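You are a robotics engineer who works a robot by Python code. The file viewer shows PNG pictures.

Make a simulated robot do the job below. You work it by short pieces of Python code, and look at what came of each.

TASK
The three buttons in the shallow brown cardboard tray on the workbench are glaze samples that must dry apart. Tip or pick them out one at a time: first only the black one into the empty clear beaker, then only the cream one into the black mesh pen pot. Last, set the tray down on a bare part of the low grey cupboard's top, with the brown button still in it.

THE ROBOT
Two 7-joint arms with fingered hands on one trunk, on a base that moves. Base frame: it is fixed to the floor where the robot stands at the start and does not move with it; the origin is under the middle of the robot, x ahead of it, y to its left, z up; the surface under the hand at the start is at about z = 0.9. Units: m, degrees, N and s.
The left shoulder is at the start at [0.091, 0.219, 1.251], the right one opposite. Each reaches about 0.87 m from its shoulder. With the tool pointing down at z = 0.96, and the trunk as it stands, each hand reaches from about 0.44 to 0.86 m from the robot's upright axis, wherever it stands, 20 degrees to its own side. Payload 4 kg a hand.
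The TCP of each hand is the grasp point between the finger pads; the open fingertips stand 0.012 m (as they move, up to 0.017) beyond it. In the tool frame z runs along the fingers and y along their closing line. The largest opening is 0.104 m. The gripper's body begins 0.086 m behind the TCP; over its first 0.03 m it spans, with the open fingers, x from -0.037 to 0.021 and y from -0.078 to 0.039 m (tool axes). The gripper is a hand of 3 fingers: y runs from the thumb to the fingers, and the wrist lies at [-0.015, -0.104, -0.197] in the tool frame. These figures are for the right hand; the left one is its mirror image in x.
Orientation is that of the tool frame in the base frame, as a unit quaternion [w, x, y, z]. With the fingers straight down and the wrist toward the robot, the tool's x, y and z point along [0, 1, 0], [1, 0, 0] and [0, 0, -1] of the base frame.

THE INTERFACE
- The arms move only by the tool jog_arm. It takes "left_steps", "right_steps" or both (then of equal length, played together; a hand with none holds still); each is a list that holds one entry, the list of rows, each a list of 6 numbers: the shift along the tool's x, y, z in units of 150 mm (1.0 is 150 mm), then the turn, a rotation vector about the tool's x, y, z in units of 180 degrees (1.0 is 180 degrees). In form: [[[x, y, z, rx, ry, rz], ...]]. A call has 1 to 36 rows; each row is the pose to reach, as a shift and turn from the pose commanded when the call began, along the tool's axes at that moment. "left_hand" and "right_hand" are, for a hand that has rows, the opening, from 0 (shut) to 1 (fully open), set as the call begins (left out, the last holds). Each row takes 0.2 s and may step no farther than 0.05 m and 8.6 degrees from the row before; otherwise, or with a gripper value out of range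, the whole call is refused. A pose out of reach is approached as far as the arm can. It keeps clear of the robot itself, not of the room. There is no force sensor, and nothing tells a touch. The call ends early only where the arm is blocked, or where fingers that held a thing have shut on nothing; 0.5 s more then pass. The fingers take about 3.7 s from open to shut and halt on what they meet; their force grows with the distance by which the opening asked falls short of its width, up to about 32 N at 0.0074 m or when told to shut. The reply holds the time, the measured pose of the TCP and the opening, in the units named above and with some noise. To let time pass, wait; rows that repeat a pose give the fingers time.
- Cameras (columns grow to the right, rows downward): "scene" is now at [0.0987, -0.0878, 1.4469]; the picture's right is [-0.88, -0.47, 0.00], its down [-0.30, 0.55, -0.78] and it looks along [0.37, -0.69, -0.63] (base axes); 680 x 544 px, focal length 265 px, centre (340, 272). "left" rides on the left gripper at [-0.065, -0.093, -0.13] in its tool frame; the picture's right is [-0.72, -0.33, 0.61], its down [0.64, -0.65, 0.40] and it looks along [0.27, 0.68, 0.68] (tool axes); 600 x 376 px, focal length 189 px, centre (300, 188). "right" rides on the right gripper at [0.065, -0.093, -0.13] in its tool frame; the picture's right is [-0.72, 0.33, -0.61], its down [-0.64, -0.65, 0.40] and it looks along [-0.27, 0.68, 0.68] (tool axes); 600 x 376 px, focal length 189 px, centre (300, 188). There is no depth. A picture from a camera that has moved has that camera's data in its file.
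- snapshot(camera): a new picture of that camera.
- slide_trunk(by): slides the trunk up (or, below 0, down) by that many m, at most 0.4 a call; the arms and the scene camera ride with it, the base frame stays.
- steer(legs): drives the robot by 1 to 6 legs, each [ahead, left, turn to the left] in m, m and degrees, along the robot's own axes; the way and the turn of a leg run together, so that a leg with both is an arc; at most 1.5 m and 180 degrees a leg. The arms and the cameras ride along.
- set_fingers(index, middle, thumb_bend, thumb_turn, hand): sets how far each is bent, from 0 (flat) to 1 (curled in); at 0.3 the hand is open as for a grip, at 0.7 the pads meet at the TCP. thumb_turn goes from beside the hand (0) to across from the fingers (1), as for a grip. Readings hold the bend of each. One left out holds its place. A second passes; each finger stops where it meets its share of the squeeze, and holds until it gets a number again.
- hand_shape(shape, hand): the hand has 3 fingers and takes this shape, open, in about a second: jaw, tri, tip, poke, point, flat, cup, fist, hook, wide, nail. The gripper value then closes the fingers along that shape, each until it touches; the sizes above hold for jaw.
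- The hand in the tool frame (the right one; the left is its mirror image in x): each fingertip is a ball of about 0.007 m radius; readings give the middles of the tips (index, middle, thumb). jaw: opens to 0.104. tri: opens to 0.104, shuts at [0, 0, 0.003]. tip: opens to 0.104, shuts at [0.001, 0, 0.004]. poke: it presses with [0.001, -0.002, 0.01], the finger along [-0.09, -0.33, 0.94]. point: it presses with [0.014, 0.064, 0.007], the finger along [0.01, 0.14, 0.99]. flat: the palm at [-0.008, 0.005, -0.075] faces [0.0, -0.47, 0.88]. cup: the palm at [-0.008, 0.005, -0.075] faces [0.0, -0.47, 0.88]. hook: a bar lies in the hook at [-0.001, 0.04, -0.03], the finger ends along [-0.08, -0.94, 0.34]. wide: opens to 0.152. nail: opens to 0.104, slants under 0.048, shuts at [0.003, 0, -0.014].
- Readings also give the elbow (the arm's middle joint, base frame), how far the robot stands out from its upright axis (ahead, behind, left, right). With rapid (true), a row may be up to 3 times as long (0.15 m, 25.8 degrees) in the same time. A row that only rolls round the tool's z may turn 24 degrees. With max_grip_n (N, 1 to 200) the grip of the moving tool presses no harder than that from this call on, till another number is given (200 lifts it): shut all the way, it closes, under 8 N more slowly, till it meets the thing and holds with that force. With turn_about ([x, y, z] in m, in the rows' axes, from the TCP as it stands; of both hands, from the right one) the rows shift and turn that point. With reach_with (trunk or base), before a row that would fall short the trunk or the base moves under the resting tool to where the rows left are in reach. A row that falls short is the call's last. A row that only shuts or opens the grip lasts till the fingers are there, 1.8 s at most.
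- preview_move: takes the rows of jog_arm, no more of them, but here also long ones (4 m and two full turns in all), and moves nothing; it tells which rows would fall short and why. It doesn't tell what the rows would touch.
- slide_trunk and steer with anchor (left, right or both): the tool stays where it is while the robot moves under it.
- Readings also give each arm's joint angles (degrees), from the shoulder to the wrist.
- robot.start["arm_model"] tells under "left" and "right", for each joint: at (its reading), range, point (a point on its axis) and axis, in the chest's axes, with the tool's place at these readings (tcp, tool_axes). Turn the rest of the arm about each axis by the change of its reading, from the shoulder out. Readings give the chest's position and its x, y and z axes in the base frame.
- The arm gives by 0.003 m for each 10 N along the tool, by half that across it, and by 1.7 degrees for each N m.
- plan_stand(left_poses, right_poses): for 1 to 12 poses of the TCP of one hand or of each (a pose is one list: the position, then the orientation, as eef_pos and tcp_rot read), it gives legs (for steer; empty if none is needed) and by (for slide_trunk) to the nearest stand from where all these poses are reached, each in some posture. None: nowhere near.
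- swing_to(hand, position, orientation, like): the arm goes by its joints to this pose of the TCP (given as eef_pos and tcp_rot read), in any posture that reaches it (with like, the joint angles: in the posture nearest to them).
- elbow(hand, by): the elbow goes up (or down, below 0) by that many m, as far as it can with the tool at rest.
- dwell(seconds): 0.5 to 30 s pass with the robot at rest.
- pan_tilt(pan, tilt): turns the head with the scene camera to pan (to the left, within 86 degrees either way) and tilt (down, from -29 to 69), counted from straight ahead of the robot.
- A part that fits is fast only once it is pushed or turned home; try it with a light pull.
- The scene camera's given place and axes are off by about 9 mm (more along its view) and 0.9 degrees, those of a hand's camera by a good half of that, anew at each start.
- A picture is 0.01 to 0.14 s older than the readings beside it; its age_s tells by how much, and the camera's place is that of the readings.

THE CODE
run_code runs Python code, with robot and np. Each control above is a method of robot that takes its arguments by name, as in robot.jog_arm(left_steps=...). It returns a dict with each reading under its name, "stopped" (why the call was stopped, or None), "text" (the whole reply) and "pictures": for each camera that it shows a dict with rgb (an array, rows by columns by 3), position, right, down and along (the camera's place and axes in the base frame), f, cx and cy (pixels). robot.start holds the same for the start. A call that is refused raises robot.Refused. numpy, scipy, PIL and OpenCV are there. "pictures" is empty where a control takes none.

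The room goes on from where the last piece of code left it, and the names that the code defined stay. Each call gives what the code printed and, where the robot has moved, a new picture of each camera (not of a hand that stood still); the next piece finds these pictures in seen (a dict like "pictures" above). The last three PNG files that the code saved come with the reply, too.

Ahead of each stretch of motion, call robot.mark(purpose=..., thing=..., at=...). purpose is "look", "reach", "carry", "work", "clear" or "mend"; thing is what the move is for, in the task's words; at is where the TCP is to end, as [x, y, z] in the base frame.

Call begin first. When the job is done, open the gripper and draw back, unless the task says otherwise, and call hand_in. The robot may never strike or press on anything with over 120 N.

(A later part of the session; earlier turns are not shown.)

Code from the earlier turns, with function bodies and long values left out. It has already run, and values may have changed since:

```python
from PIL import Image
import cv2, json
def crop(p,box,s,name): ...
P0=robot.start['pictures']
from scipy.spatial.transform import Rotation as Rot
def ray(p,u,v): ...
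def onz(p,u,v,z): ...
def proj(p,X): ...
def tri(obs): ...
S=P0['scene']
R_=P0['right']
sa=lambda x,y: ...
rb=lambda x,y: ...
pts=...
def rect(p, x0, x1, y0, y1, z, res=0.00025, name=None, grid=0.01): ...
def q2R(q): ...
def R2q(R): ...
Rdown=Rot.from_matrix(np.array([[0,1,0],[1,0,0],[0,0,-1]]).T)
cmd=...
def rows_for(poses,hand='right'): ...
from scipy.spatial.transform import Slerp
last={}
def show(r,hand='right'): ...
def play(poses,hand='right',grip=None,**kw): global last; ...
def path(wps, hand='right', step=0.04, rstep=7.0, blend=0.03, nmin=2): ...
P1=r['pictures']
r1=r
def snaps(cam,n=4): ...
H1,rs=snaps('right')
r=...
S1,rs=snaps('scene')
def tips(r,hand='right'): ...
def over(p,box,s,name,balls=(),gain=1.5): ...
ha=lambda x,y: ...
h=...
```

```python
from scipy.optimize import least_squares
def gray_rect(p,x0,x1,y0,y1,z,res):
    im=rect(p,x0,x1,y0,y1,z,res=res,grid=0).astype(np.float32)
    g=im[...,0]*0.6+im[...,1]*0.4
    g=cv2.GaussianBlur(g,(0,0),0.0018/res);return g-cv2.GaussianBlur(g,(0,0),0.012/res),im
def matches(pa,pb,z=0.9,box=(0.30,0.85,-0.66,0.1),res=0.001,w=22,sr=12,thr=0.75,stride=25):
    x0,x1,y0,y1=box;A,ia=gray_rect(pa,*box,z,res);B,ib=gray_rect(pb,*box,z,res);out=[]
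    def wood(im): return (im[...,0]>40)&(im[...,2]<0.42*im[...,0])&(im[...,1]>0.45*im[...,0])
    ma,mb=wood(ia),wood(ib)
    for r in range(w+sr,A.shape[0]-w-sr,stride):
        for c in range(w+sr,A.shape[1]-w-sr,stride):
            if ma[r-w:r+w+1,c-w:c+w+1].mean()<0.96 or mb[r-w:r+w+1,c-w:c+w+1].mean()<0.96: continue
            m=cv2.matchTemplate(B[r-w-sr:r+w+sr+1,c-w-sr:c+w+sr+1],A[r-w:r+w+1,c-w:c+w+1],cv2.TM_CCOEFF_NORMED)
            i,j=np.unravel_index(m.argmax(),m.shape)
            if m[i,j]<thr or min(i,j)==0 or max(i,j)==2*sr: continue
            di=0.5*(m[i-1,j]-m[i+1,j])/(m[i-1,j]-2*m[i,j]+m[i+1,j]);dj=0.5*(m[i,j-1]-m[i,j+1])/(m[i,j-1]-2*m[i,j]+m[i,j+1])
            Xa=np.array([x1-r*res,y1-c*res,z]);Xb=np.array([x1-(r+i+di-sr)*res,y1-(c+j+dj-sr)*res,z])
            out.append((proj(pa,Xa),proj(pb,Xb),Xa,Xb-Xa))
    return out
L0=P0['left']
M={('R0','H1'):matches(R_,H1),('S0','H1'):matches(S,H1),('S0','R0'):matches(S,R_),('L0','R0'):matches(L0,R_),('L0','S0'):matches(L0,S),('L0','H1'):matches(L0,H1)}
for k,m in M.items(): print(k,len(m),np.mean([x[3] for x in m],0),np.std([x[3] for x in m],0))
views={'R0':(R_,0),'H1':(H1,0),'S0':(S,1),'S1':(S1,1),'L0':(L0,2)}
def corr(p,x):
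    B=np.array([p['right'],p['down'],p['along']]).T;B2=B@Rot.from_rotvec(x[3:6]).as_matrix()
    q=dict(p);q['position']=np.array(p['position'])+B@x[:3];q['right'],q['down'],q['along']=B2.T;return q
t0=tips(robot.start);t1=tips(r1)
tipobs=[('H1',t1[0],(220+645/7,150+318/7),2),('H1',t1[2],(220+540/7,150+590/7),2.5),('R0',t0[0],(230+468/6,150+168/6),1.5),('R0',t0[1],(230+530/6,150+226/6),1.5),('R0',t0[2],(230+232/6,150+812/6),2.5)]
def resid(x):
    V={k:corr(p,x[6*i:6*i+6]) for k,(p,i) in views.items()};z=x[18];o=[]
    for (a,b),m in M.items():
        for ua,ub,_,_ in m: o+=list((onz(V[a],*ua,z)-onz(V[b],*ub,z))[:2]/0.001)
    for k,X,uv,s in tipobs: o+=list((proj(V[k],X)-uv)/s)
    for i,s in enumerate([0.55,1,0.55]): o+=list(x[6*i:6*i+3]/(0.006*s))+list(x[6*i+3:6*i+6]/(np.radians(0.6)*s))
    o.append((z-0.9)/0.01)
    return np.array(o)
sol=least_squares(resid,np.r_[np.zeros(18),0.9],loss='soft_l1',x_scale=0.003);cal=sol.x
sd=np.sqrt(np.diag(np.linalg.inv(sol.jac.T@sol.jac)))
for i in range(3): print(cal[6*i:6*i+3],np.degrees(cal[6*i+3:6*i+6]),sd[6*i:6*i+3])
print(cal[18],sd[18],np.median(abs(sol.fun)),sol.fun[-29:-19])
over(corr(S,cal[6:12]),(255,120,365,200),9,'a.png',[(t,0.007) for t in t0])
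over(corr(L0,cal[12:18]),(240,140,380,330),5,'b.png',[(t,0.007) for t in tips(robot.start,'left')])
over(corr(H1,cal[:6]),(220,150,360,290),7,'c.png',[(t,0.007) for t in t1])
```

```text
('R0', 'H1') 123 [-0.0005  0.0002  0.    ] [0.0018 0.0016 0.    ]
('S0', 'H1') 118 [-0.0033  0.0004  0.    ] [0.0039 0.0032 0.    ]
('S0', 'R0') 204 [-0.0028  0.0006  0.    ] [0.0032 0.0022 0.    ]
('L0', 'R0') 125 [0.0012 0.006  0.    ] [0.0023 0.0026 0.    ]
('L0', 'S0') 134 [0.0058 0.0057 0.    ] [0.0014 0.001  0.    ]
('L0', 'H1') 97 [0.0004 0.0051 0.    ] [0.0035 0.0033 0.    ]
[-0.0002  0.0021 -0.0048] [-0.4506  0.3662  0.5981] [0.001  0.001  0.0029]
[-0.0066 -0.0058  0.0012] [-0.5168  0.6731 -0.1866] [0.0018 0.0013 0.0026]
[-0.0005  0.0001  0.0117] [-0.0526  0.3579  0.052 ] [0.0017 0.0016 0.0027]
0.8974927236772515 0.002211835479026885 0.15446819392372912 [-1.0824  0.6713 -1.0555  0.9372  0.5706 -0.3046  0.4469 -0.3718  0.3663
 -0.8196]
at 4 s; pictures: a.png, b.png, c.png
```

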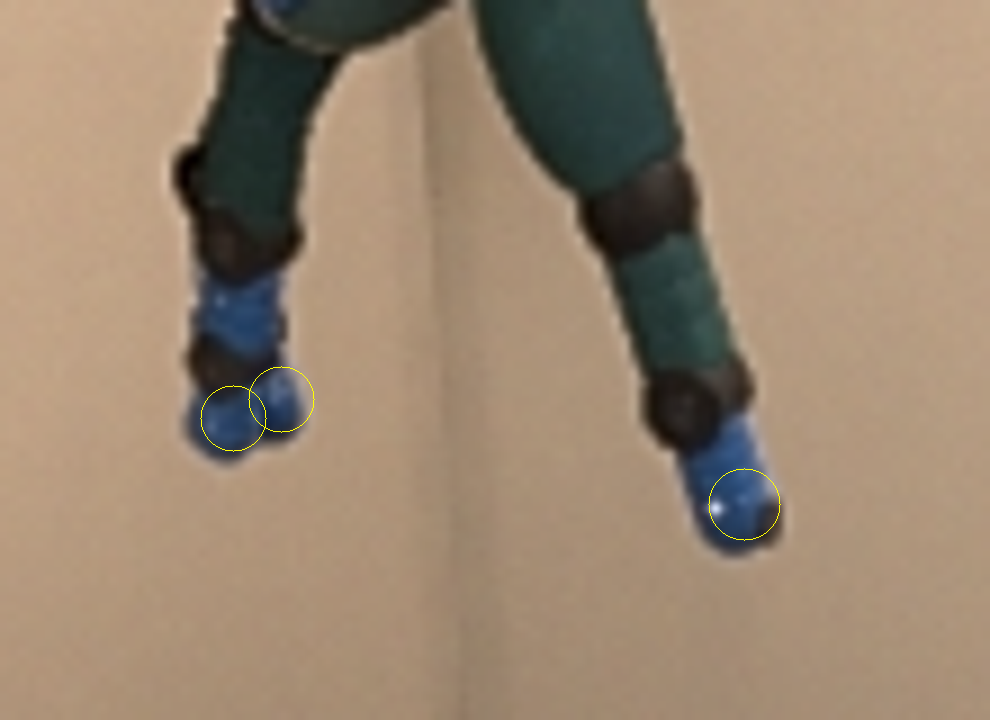

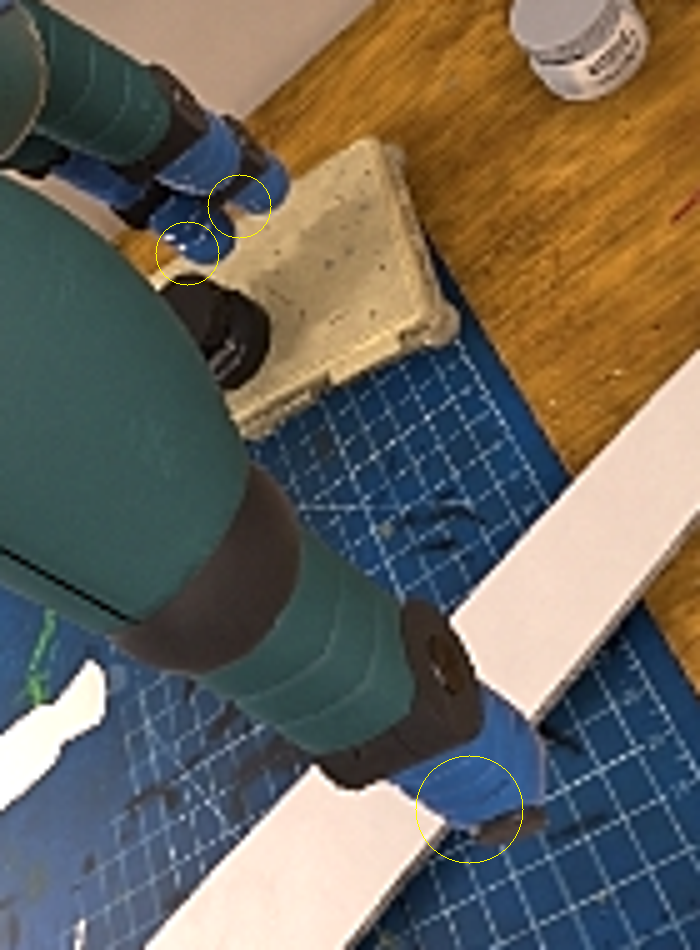

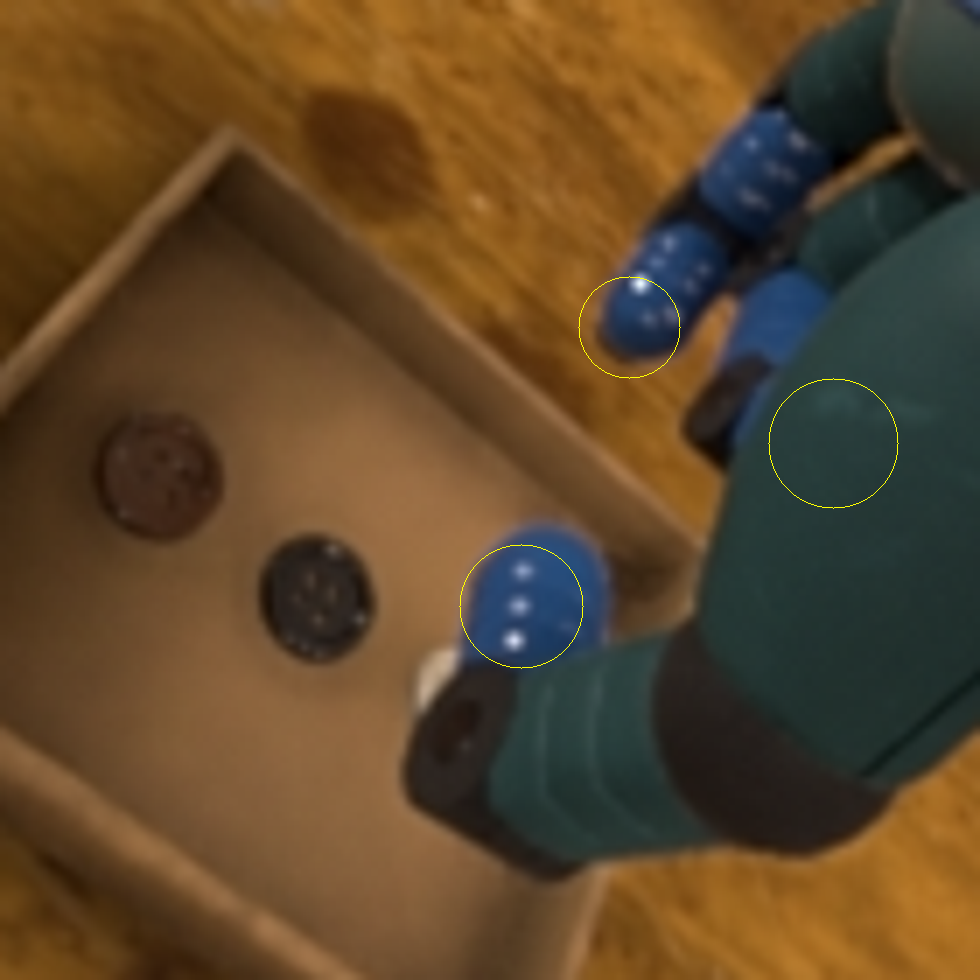

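```python
print(P1['right']['position'],H1['position'],seen['right']['position'])
Rt=q2R(r1['right_tcp_rot'])
d=H1['position']-P1['right']['position']
t1=tips(r1)+d
tl=tips(robot.start,'left')
tipobs=[('H1',t1[0],(220+645/7,150+318/7),2),('H1',t1[2],(220+540/7,150+590/7),2.5),('R0',t0[0],(230+468/6,150+168/6),1.5),('R0',t0[1],(230+530/6,150+226/6),1.5),('R0',t0[2],(230+232/6,150+812/6),2.5),
('S0',t0[0],(255+224/9,120+428/9),0.7),('S0',t0[1],(255+277/9,120+408/9),0.7),('S0',t0[2],(255+738/9,120+518/9),0.7),
('L0',tl[0],(240+260/5,140+185/5),1.5),('L0',tl[1],(240+205/5,140+237/5),1.5),('L0',tl[2],(240+497/5,140+785/5),2.5)]
sol=least_squares(resid,np.r_[np.zeros(18),0.9],loss='soft_l1',x_scale=0.003);cal=sol.x
sd=np.sqrt(np.diag(np.linalg.inv(sol.jac.T@sol.jac)))
for i in range(3): print(cal[6*i:6*i+3],np.degrees(cal[6*i+3:6*i+6]),sd[6*i:6*i+3])
print(cal[18],sd[18],np.median(abs(sol.fun)),sol.fun[-41:-19])
cR=lambda p:corr(p,cal[:6]);cS=lambda p:corr(p,cal[6:12])
def C(o,f): return (f(o[0]),o[1],o[2])
for k,(a,b) in pts.items():
    obs=[C(sa(*a),cS),C(rb(*b),cR)]+([C(ha(*h[k]),cR)] if k in h else [])
    print(k,*tri(obs))
```

```text
Traceback (most recent call last):
  File "code8", line 2, in <module>
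    print(P1['right']['position'],H1['position'],seen['right']['position'])
          ~~^^^^^^^^^
KeyError: 'right'
at 4 s; pictures: none, as the robot has not moved
```

```python
print(P1.keys(),seen.keys(),H1['position'],seen['right']['position'] if 'right' in seen else None)
for p,r in [(R_,robot.start),(H1,r1)]:
    Rt=q2R(r['right_tcp_rot']);print(Rt.inv().apply(p['position']-np.array(r['right_eef_pos'])),Rt.inv().apply([p['right'],p['down'],p['along']]).tolist())
tl=tips(robot.start,'left')
tipobs=[('H1',t1[0],(220+645/7,150+318/7),2),('H1',t1[2],(220+540/7,150+590/7),2.5),('R0',t0[0],(230+468/6,150+168/6),1.5),('R0',t0[1],(230+530/6,150+226/6),1.5),('R0',t0[2],(230+232/6,150+812/6),2.5),
('S0',t0[0],(255+224/9,120+428/9),0.7),('S0',t0[1],(255+277/9,120+408/9),0.7),('S0',t0[2],(255+738/9,120+518/9),0.7),
('L0',tl[0],(240+260/5,140+185/5),1.5),('L0',tl[1],(240+205/5,140+237/5),1.5),('L0',tl[2],(240+497/5,140+785/5),2.5)]
sol=least_squares(resid,np.r_[np.zeros(18),0.9],loss='soft_l1',x_scale=0.003);cal=sol.x
sd=np.sqrt(np.diag(np.linalg.inv(sol.jac.T@sol.jac)))
for i in range(3): print(cal[6*i:6*i+3],np.degrees(cal[6*i+3:6*i+6]),sd[6*i:6*i+3])
print(cal[18],sd[18],np.median(abs(sol.fun)),sol.fun[-41:-19])
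cR=lambda p:corr(p,cal[:6]);cS=lambda p:corr(p,cal[6:12])
def C(o,f): return (f(o[0]),o[1],o[2])
for k,(a,b) in pts.items():
    obs=[C(sa(*a),cS),C(rb(*b),cR)]+([C(ha(*h[k]),cR)] if k in h else [])
    print(k,*tri(obs))
```

```text
dict_keys([]) dict_keys(['scene', 'right', 'left']) [ 0.3552 -0.2606  1.0965] [ 0.3552 -0.2606  1.0965]
[ 0.0653 -0.0937 -0.1292] [[-0.7201000000000001, 0.32670000000000005, -0.6121000000000001], [-0.6399000000000001, -0.6537000000000001, 0.4039000000000001], [-0.26820000000000005, 0.6826000000000001, 0.6798000000000001]]
[ 0.0634 -0.0928 -0.1308] [[-0.7196341719857678, 0.32643417198576774, -0.6128808121244496], [-0.6405721484166735, -0.6526278515833266, 0.40451786117621413], [-0.2679610009612894, 0.6836610009612895, 0.6787553592631383]]
[-0.0009  0.0014 -0.0098] [-0.4503  0.3661  0.5969] [0.0008 0.0007 0.0012]
[-0.0049 -0.0062 -0.0035] [-0.5162  0.6725 -0.1873] [0.0011 0.0008 0.0014]
[-0.0033  0.0023  0.0081] [-0.0594  0.4006  0.04  ] [0.0011 0.0011 0.0012]
0.9007536189840714 0.0008352477001603075 0.15527451990821062 [-0.9075  0.8774 -0.6843  0.6159  0.7839  0.2171  0.505  -0.0049  1.1177
 -1.8244  0.966   0.1491  0.1755  0.3825 -0.372  -0.4715 -0.9566  1.5962
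 -0.3947  0.854  -0.9143 -0.6874]
brown [ 0.4477 -0.2911  0.9076] [0.0001, 0.0, 0.0001]
black [ 0.4466 -0.3241  0.9078] [0.0003, 0.0002, 0.0004]
cream [ 0.4458 -0.3571  0.909 ] [0.0002, 0.0002]
c_far_left [ 0.4996 -0.2648  0.921 ] [0.0013, 0.0004, 0.001]
c_far_right [ 0.4947 -0.3866  0.9227] [0.0009, 0.0009]
c_near_right [ 0.3935 -0.3837  0.9221] [0.0004, 0.0002, 0.0004]
c_near_left [ 0.3989 -0.262   0.9206] [0.0006, 0.0004, 0.0009]
pot_top [ 0.3758 -0.4731  0.9995] [0.0006, 0.0006]
pot_bot [ 0.377  -0.4742  0.9094] [0.0009, 0.0009]
beak_top [ 0.6037 -0.4432  0.9956] [0.0003, 0.0003]
cork1 [ 0.5889 -0.5814  0.9251] [0.0004, 0.0004]
cork2 [ 0.4884 -0.5382  0.9274] [0.0009, 0.0009]
cork4 [ 0.5633 -0.6308  0.9336] [0.0005, 0.0005]
stain [ 0.5365 -0.2906  0.9016] [0.0005, 0.0006, 0.0007]
spot [ 0.517  -0.4593  0.8998] [0.0003, 0.0003]
spot2 [ 0.5533 -0.2511  0.9016] [0.0003, 0.0003]
at 4 s; pictures: none, as the robot has not moved
```

```python
def ony(p,u,v,y):
    o,d=ray(p,u,v); return o+d*(y-o[1])/d[1]
tcp1=np.array([0.448,-0.325,0.966])
for nm,(u,v) in {'disc':(630,635),'corner':(588,680),'corner2':(715,755),'thumbtip':(703,505),'idx joint':(835,190),'idxtip':(792,272)}.items():
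    for dx in ([0.008,0.010,0.012] if nm in('disc','corner') else [-0.008,-0.005] if nm=='corner2' else [0.002]):
        print(nm,dx,ony(*C(ha(u,v),cR),tcp1[1]+dx)-tcp1)
# thumb joint in the start pictures
print(tri([(cS(S),255+682/9,120+408/9),(cR(R_),230+290/6,150+683/6)]),t0[2],robot.start['right_eef_pos'])
print(tri([(cS(S),255+768/9,120+528/9),(cR(R_),230+220/6,150+850/6)]))
over(cS(S1),(230,300,290,360),15,'b.png',[(t,0.007) for t in t1],gain=2)
```

```text
disc 0.008 [-0.0458  0.008   0.0209]
disc 0.01 [-0.0477  0.01    0.0248]
disc 0.012 [-0.0495  0.012   0.0287]
corner 0.008 [-0.0506  0.008   0.0153]
corner 0.01 [-0.0523  0.01    0.0194]
corner 0.012 [-0.054   0.012   0.0235]
corner2 -0.008 [-0.0519 -0.008   0.0213]
corner2 -0.005 [-0.0539 -0.005   0.0259]
thumbtip 0.002 [-0.0217  0.002   0.0146]
idx joint 0.002 [0.0436 0.002  0.0174]
idxtip 0.002 [0.0249 0.002  0.0137]
(array([ 0.3256, -0.4782,  1.3126]), [0.0005, 0.0005]) [ 0.3209 -0.4895  1.2903] [0.3794, -0.4898, 1.2923]
(array([ 0.3136, -0.4898,  1.289 ]), [0.0004, 0.0004])
at 4 s; pictures: b.png
```

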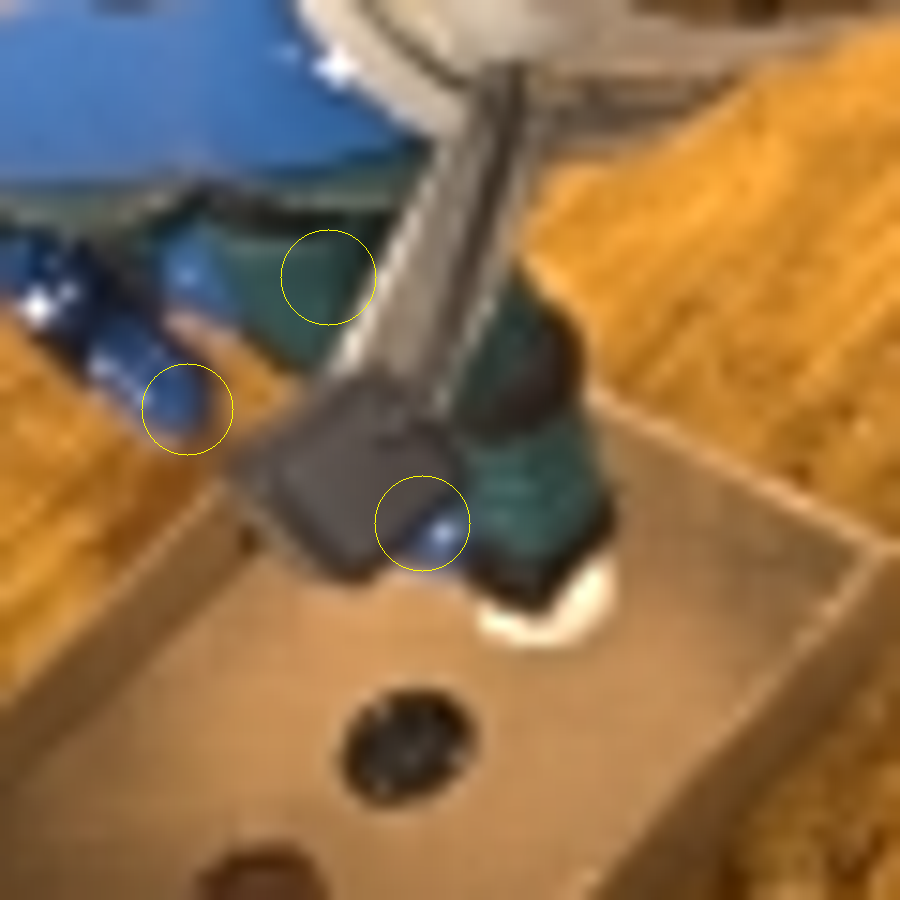

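```python
cmd['right'][0]=np.array([0.448,-0.325,0.966])
def Rz(a): return Rot.from_euler('z',a,degrees=True)*Rdown
Rg=Rz(48)
black=np.array([0.4466,-0.3241,0.9078])
pg=black-Rg.apply([0.002,-0.001,0]);print(pg)
ps=path([([pg[0],pg[1],0.93],Rg),([pg[0],pg[1],0.909],Rg)],step=0.02,rstep=8,blend=0.01)
print(robot.preview_move(right_steps=[rows_for(ps+[([pg[0],pg[1],0.893],Rg)])])['text'])
robot.mark(purpose='reach',thing='black button',at=[float(pg[0]),float(pg[1]),0.896])
r2=play(ps,grip=0.030/0.104)
H2,_=snaps('right');S2,_=snaps('scene')
def camtcp(p):
    Rt=Rot.from_matrix(np.array([p['right'],p['down'],p['along']]).T@np.array([[-0.7201,0.3267,-0.6121],[-0.6399,-0.6537,0.4039],[-0.2682,0.6826,0.6798]]))
    return p['position']-Rt.apply([0.065,-0.093,-0.13])
print(camtcp(H2))
over(cR(H2),(190,110,390,330),5,'a.png',[(t,0.007) for t in tips(r2)]+[(black,0.01)])
over(cS(S2),(205,270,335,390),8,'b.png',[(t,0.007) for t in tips(r2)]+[(black,0.01)])
```

```text
[ 0.4488 -0.3247  0.9078]
every row is in reach
right fingertips at the last pose, as now bent (base frame): [[0.464, -0.306, 0.907], [0.455, -0.334, 0.94], [0.433, -0.341, 0.908]]
t 6.6 stopped None
  eef_pos [0.452, -0.3279, 0.9091]
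  tcp_rot [-0.003, 0.36, 0.933, 0.001]
  opening 0.0294
  bend [0.7, 0.93, 0.5, 1.0]
  fingertips [[0.002, 0.022, -0.014], [-0.0091, -0.0045, -0.0473], [0.0018, -0.0237, -0.0151]]
  joint angles [-0.9, 76.4, -12.6, 115.7, 87.5, -50.0, -26.4]
  elbow [0.0962, -0.5346, 1.1514]
  trunk [-0.648, 0.292] base [-0.0006, -0.0006, -0.0]
  tips base [[0.4654, -0.3103, 0.9231], [0.4559, -0.3375, 0.9563], [0.4348, -0.3443, 0.9242]]
[ 0.4529 -0.3269  0.9091]
at 7 s; pictures: scene, right, a.png, b.png
```

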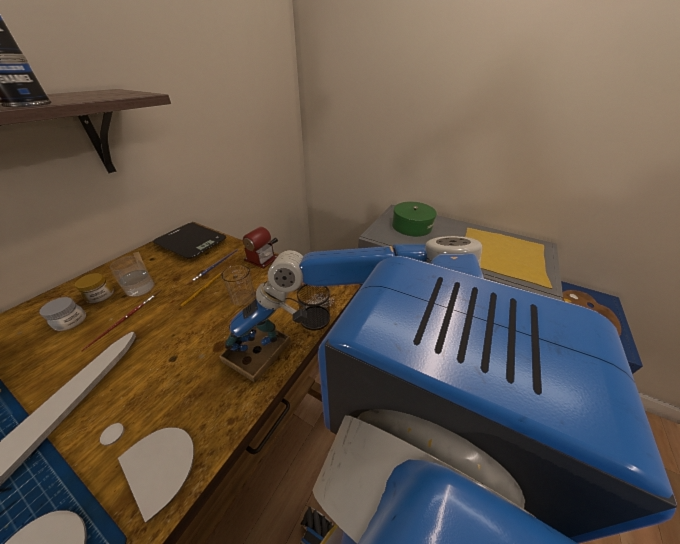

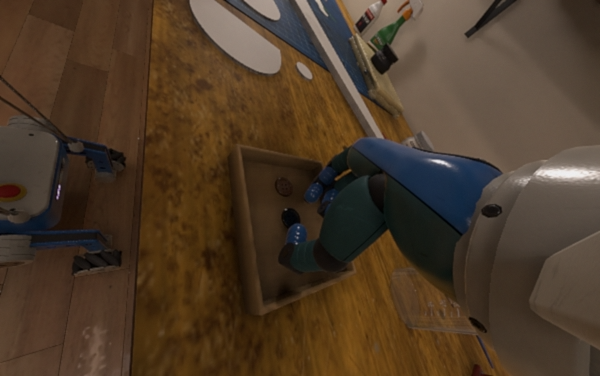

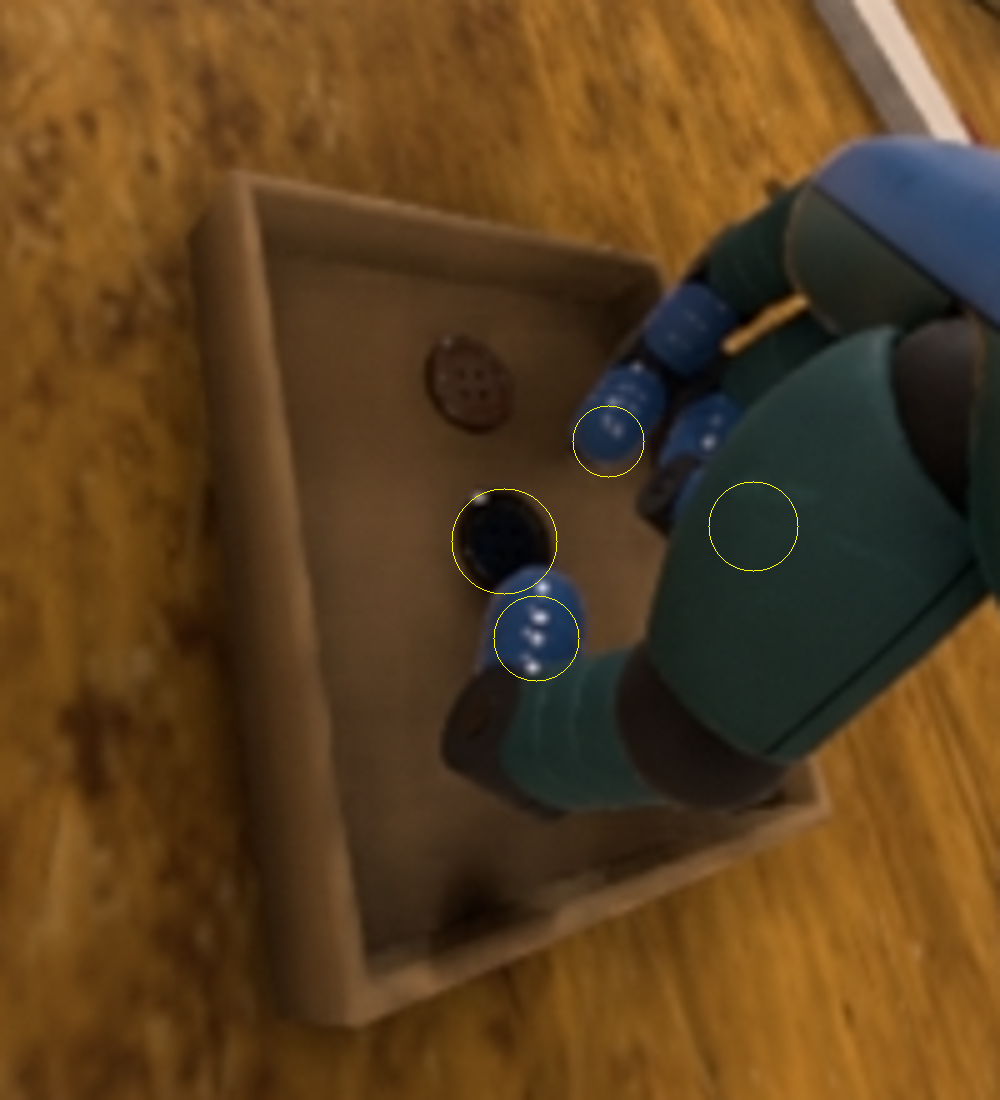

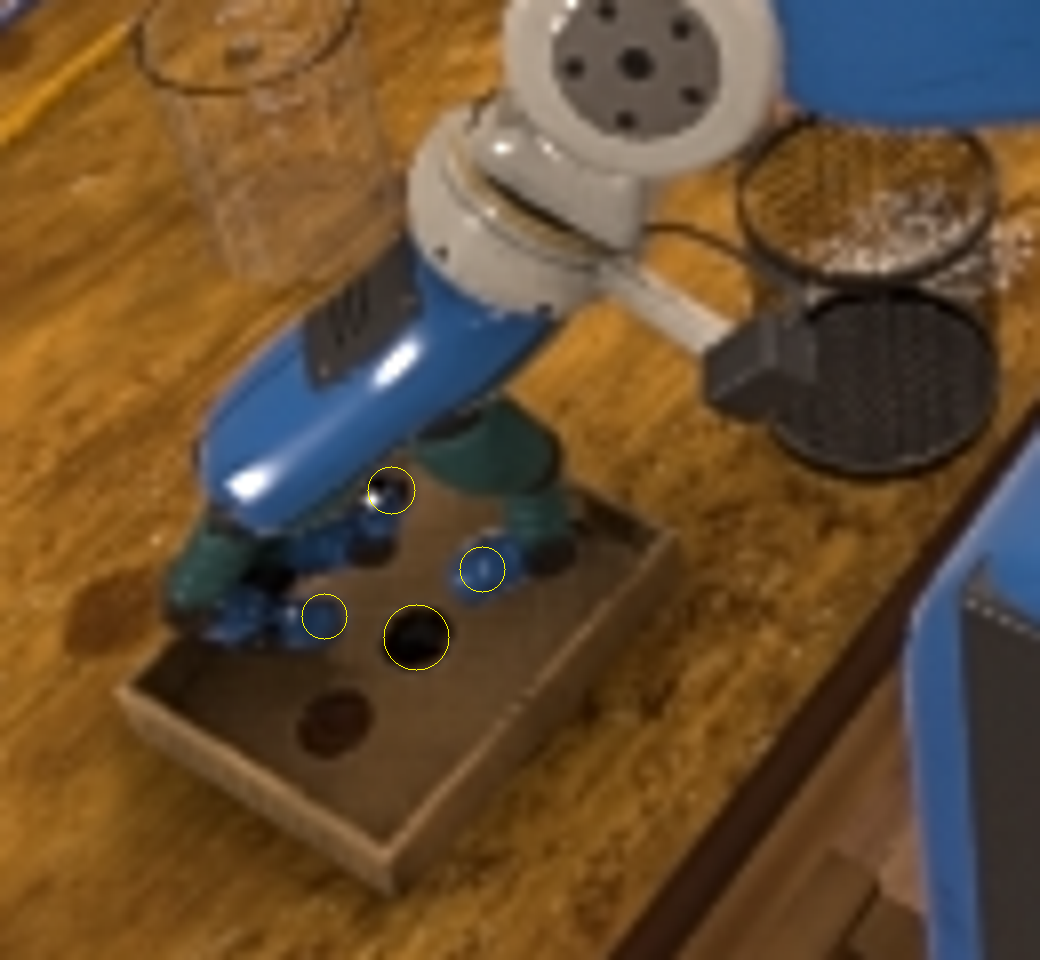

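```python
views['H2']=(H2,0);views['S2']=(S2,1)
def cm(a,b):
    pa,pb=[corr(views[k][0],cal[6*views[k][1]:6*views[k][1]+6]) for k in (a,b)]
    m=matches(pa,pb,z=cal[18]);print(a,b,len(m),np.mean([x[3] for x in m],0),np.std([x[3] for x in m],0));return m
for k in [('H1','H2'),('S0','H2'),('R0','H2'),('S2','H2')]: M[k]=cm(*k)
cm('S0','S2')
t2=tips(r2)
tipobs2=[('S2',t2[0],(205+318/8,270+622/8),1),('S2',t2[2],(205+478/8,270+576/8),1)]
tipobs+=tipobs2
sol=least_squares(resid,cal,loss='soft_l1',x_scale=0.003);cal=sol.x
sd=np.sqrt(np.diag(np.linalg.inv(sol.jac.T@sol.jac)))
for i in range(3): print(cal[6*i:6*i+3],np.degrees(cal[6*i+3:6*i+6]),sd[6*i:6*i+3])
print(cal[18],sd[18],np.median(abs(sol.fun)),sol.fun[-45:-19])
h2=lambda x,y:(cR(H2),190+x/5,110+y/5)
s2=lambda x,y:(cS(S2),205+x/8,270+y/8)
hh={'brown':(471,381),'black':(501,538),'c_near_left':(236,170),'c_near_right':(355,1025)}
for k,v in hh.items(): print(k,tri([h2(*v),C(sa(*pts[k][0]),cS),C(rb(*pts[k][1]),cR),C(ha(*h[k]),cR)]))
print('idx',tri([h2(605,430),s2(318,622)]),'thumb',tri([h2(535,615),s2(478,576)]),t2)
print('floor corner far-left',tri([h2(618,303),C(ha(418,172),cR)]))
rect(cR(H2),0.38,0.52,-0.41,-0.24,0.907,name='c.png');
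```

```text
H1 H2 51 [0.0005 0.0003 0.    ] [0.0002 0.0005 0.    ]
S0 H2 59 [0.0006 0.0001 0.    ] [0.0003 0.0006 0.    ]
R0 H2 59 [0.0007 0.0002 0.    ] [0.0003 0.0007 0.    ]
S2 H2 54 [0.0005 0.0001 0.    ] [0.0003 0.0002 0.    ]
S0 S2 188 [-0.      0.0001  0.    ] [0.0001 0.0001 0.    ]
[-0.0013  0.001  -0.0102] [-0.3782  0.3762  0.5449] [0.0004 0.0003 0.0005]
[-0.0043 -0.0059 -0.0037] [-0.4949  0.5697 -0.2202] [0.0007 0.0007 0.0006]
[-0.0036  0.0029  0.0074] [-0.0886  0.2828 -0.0232] [0.0008 0.0008 0.0009]
0.9011156372127559 0.0007054169742604195 0.15280918948445965 [-0.7042  1.1803 -0.4821  0.846   1.0195  0.6067  0.716   0.3725  1.3442
 -1.6289  1.3649  0.1533  0.5772  0.393  -0.0907 -0.5008 -0.5257  1.1318
  0.0519  0.3691 -0.7544 -1.3655  1.0909 -0.8606  0.8333 -0.8937]
brown (array([ 0.4477, -0.2904,  0.9079]), [0.0, 0.0001, 0.0, 0.0002])
black (array([ 0.4465, -0.3232,  0.9079]), [0.0009, 0.0006, 0.0004, 0.0001])
c_near_left (array([ 0.3982, -0.2612,  0.9226]), [0.0007, 0.0006, 0.0008, 0.001])
c_near_right (array([ 0.3937, -0.3833,  0.9224]), [0.0006, 0.0006, 0.0003, 0.0002])
idx (array([ 0.4657, -0.3073,  0.9228]), [0.0003, 0.0003]) thumb (array([ 0.4336, -0.3404,  0.9263]), [0.0, 0.0]) [[ 0.4654 -0.3103  0.9231]
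 [ 0.4559 -0.3375  0.9563]
 [ 0.4348 -0.3443  0.9242]]
floor corner far-left (array([ 0.4942, -0.2698,  0.9107]), [0.0006, 0.0006])
at 7 s; pictures: c.png
```

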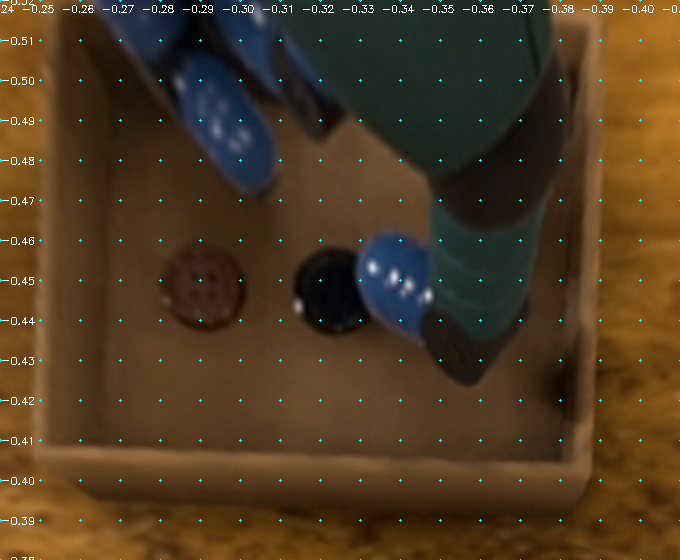

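```python
cmd['right'][0]=np.array([0.4522,-0.3272,0.909])
pg=np.array([0.4487,-0.3252])
r3=play([([*pg,0.904],Rg),([*pg,0.900],Rg),([*pg,0.897],Rg),([*pg,0.8955],Rg)])
H3,_=snaps('right');S3,_=snaps('scene');print(camtcp(H3))
over(cR(H3),(190,110,390,330),5,'a.png',[(t,0.007) for t in tips(r3)],gain=2)
over(cS(S3),(205,270,335,390),8,'b.png',[(t,0.007) for t in tips(r3)],gain=2)
```

```text
t 7.7 stopped None
  eef_pos [0.4467, -0.3235, 0.8977]
  tcp_rot [-0.003, 0.36, 0.933, 0.001]
  opening 0.0298
  bend [0.7, 0.93, 0.5, 1.0]
  fingertips [[0.002, 0.022, -0.014], [-0.0091, -0.0045, -0.0473], [0.0018, -0.0237, -0.0151]]
  joint angles [-1.6, 75.6, -13.5, 116.0, 85.8, -49.0, -26.1]
  elbow [0.0958, -0.5328, 1.1456]
  trunk [-0.648, 0.292] base [-0.0006, -0.0006, -0.0]
  tips base [[0.4601, -0.3059, 0.9117], [0.4506, -0.3331, 0.9449], [0.4295, -0.3399, 0.9128]]
[ 0.4465 -0.3234  0.8969]
at 8 s; pictures: scene, right, a.png, b.png
```

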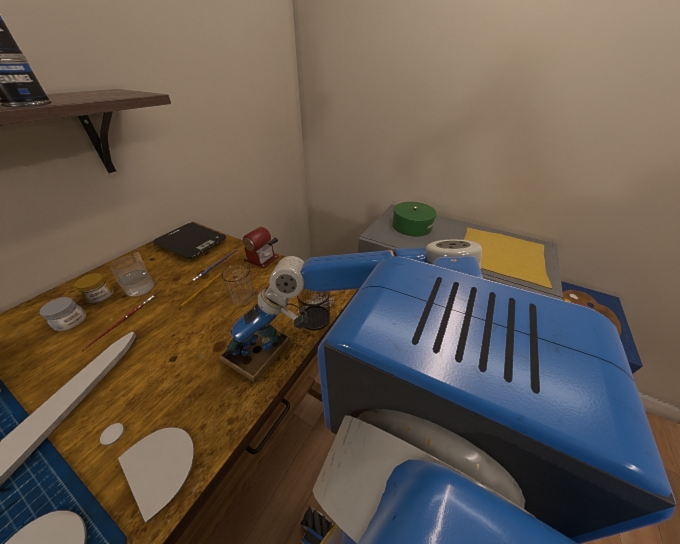

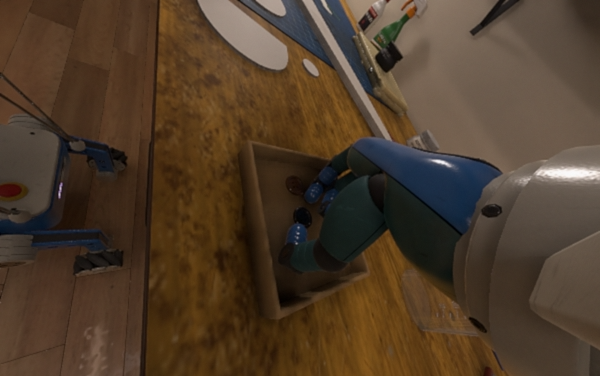

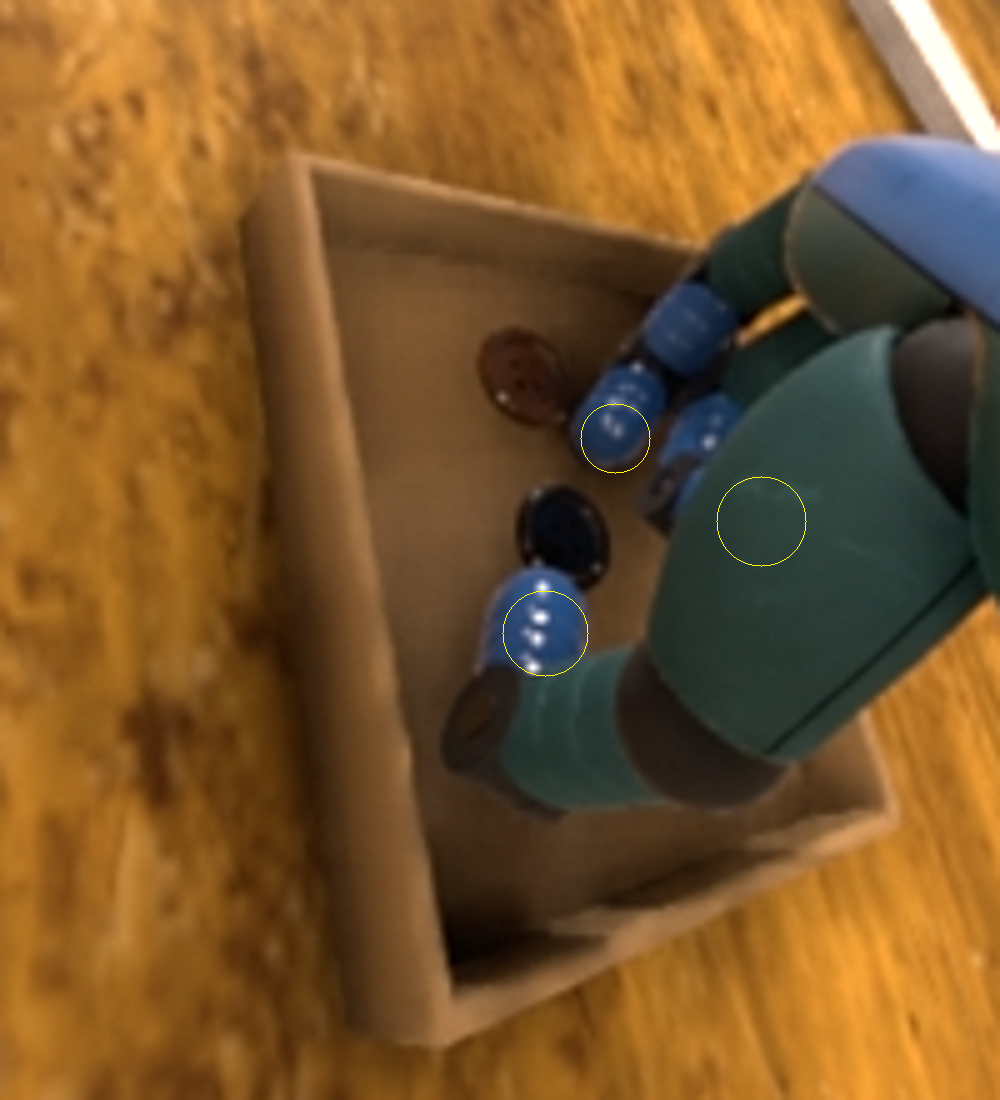

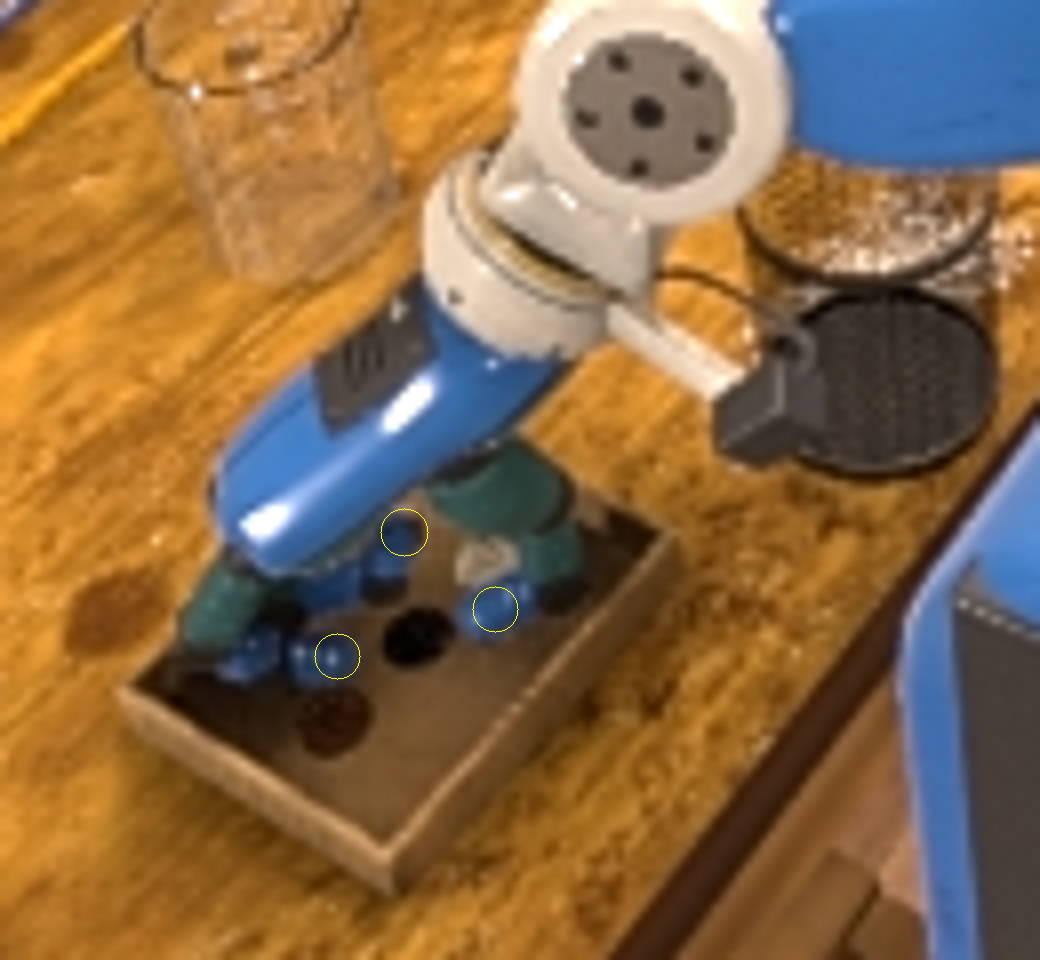

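```python
pg=np.array([0.4498,-0.3263])
r4=play([([*pg,0.8955],Rg),([*pg,0.8935],Rg)])
H4,_=snaps('right');S4,_=snaps('scene');print(camtcp(H4))
over(cR(H4),(250,160,370,290),8,'a.png',[(t,0.007) for t in tips(r4)],gain=2)
over(cS(S4),(215,310,295,385),12,'b.png',[(t,0.007) for t in tips(r4)],gain=2)
```

```text
t 8.5 stopped None
  eef_pos [0.4484, -0.324, 0.8968]
  tcp_rot [-0.001, 0.36, 0.933, 0.001]
  opening 0.0298
  bend [0.71, 0.93, 0.5, 1.0]
  fingertips [[0.0015, 0.0205, -0.0136], [-0.0091, -0.0045, -0.0473], [0.0018, -0.0237, -0.0151]]
  joint angles [-1.4, 75.4, -13.7, 115.4, 86.0, -49.1, -26.6]
  elbow [0.0948, -0.5336, 1.1435]
  trunk [-0.648, 0.292] base [-0.0006, -0.0006, -0.0]
  tips base [[0.4611, -0.3078, 0.9104], [0.4522, -0.3336, 0.9441], [0.4312, -0.3404, 0.9119]]
[ 0.4489 -0.325   0.8981]
at 9 s; pictures: scene, a.png, b.png
```

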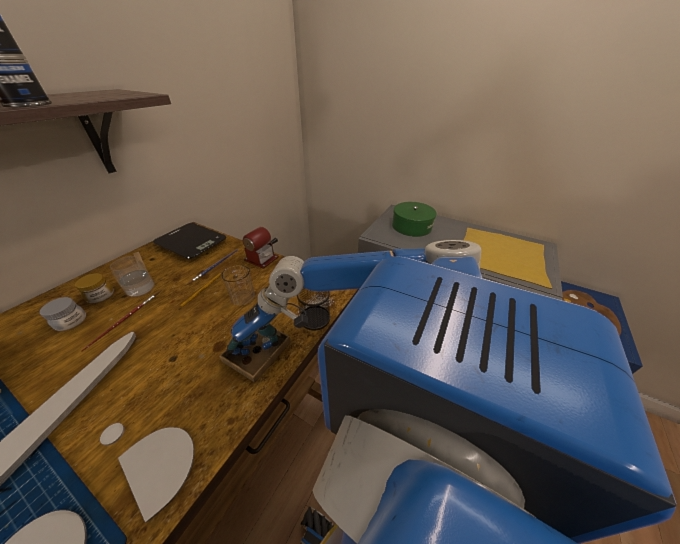

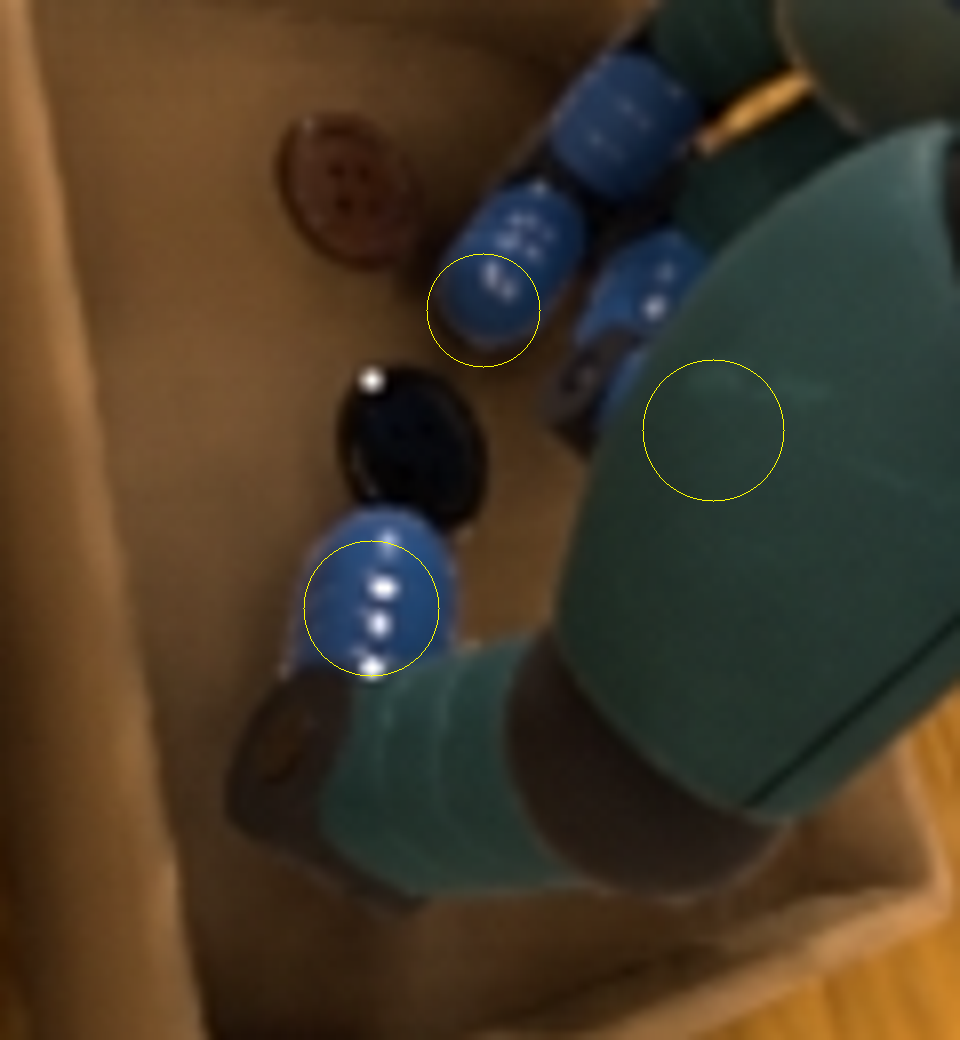

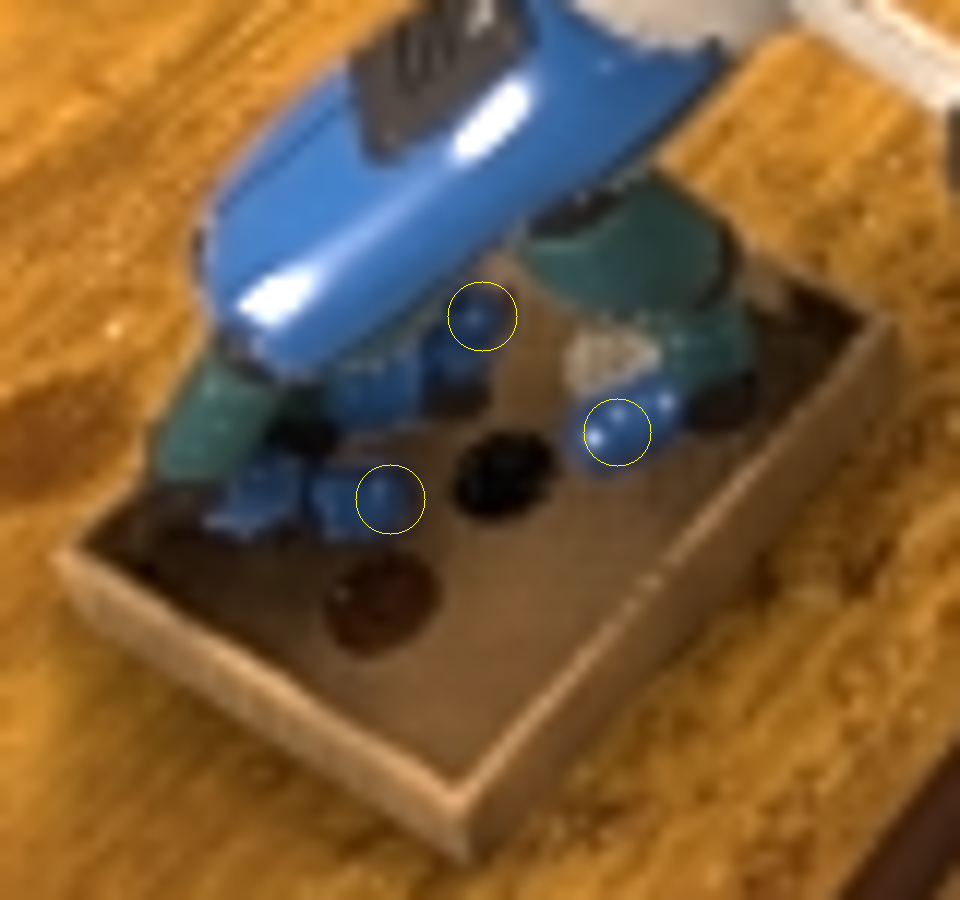

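```python
r5=play([([*pg,0.8955],Rg)],grip=0,max_grip_n=5)
H5,_=snaps('right');S5,_=snaps('scene');print(camtcp(H5))
def look(r,H,Sx):
    over(cR(H),(250,160,370,290),8,'a.png',[],gain=2)
    c=proj(cS(Sx),r['right_eef_pos']).astype(int)
    over(cS(Sx),(c[0]-50,c[1]-50,c[0]+50,c[1]+40),10,'b.png',[],gain=2)
look(r5,H5,S5)
```

```text
t 9.2 stopped None
  eef_pos [0.4479, -0.3234, 0.8977]
  tcp_rot [-0.003, 0.36, 0.933, 0.001]
  opening 0.0189
  bend [0.73, 0.93, 0.5, 1.0]
  fingertips [[0.0026, 0.015, -0.0135], [-0.0091, -0.0045, -0.0473], [0.002, -0.0181, -0.0141]]
  joint angles [-1.3, 75.4, -13.7, 115.7, 85.9, -49.1, -26.3]
  elbow [0.0965, -0.5339, 1.1445]
  trunk [-0.648, 0.292] base [-0.0006, -0.0006, -0.0]
  tips base [[0.4561, -0.3106, 0.9112], [0.4518, -0.333, 0.9449], [0.4343, -0.3355, 0.9118]]
[ 0.4489 -0.324   0.8977]
at 9 s; pictures: scene, right, a.png, b.png
```

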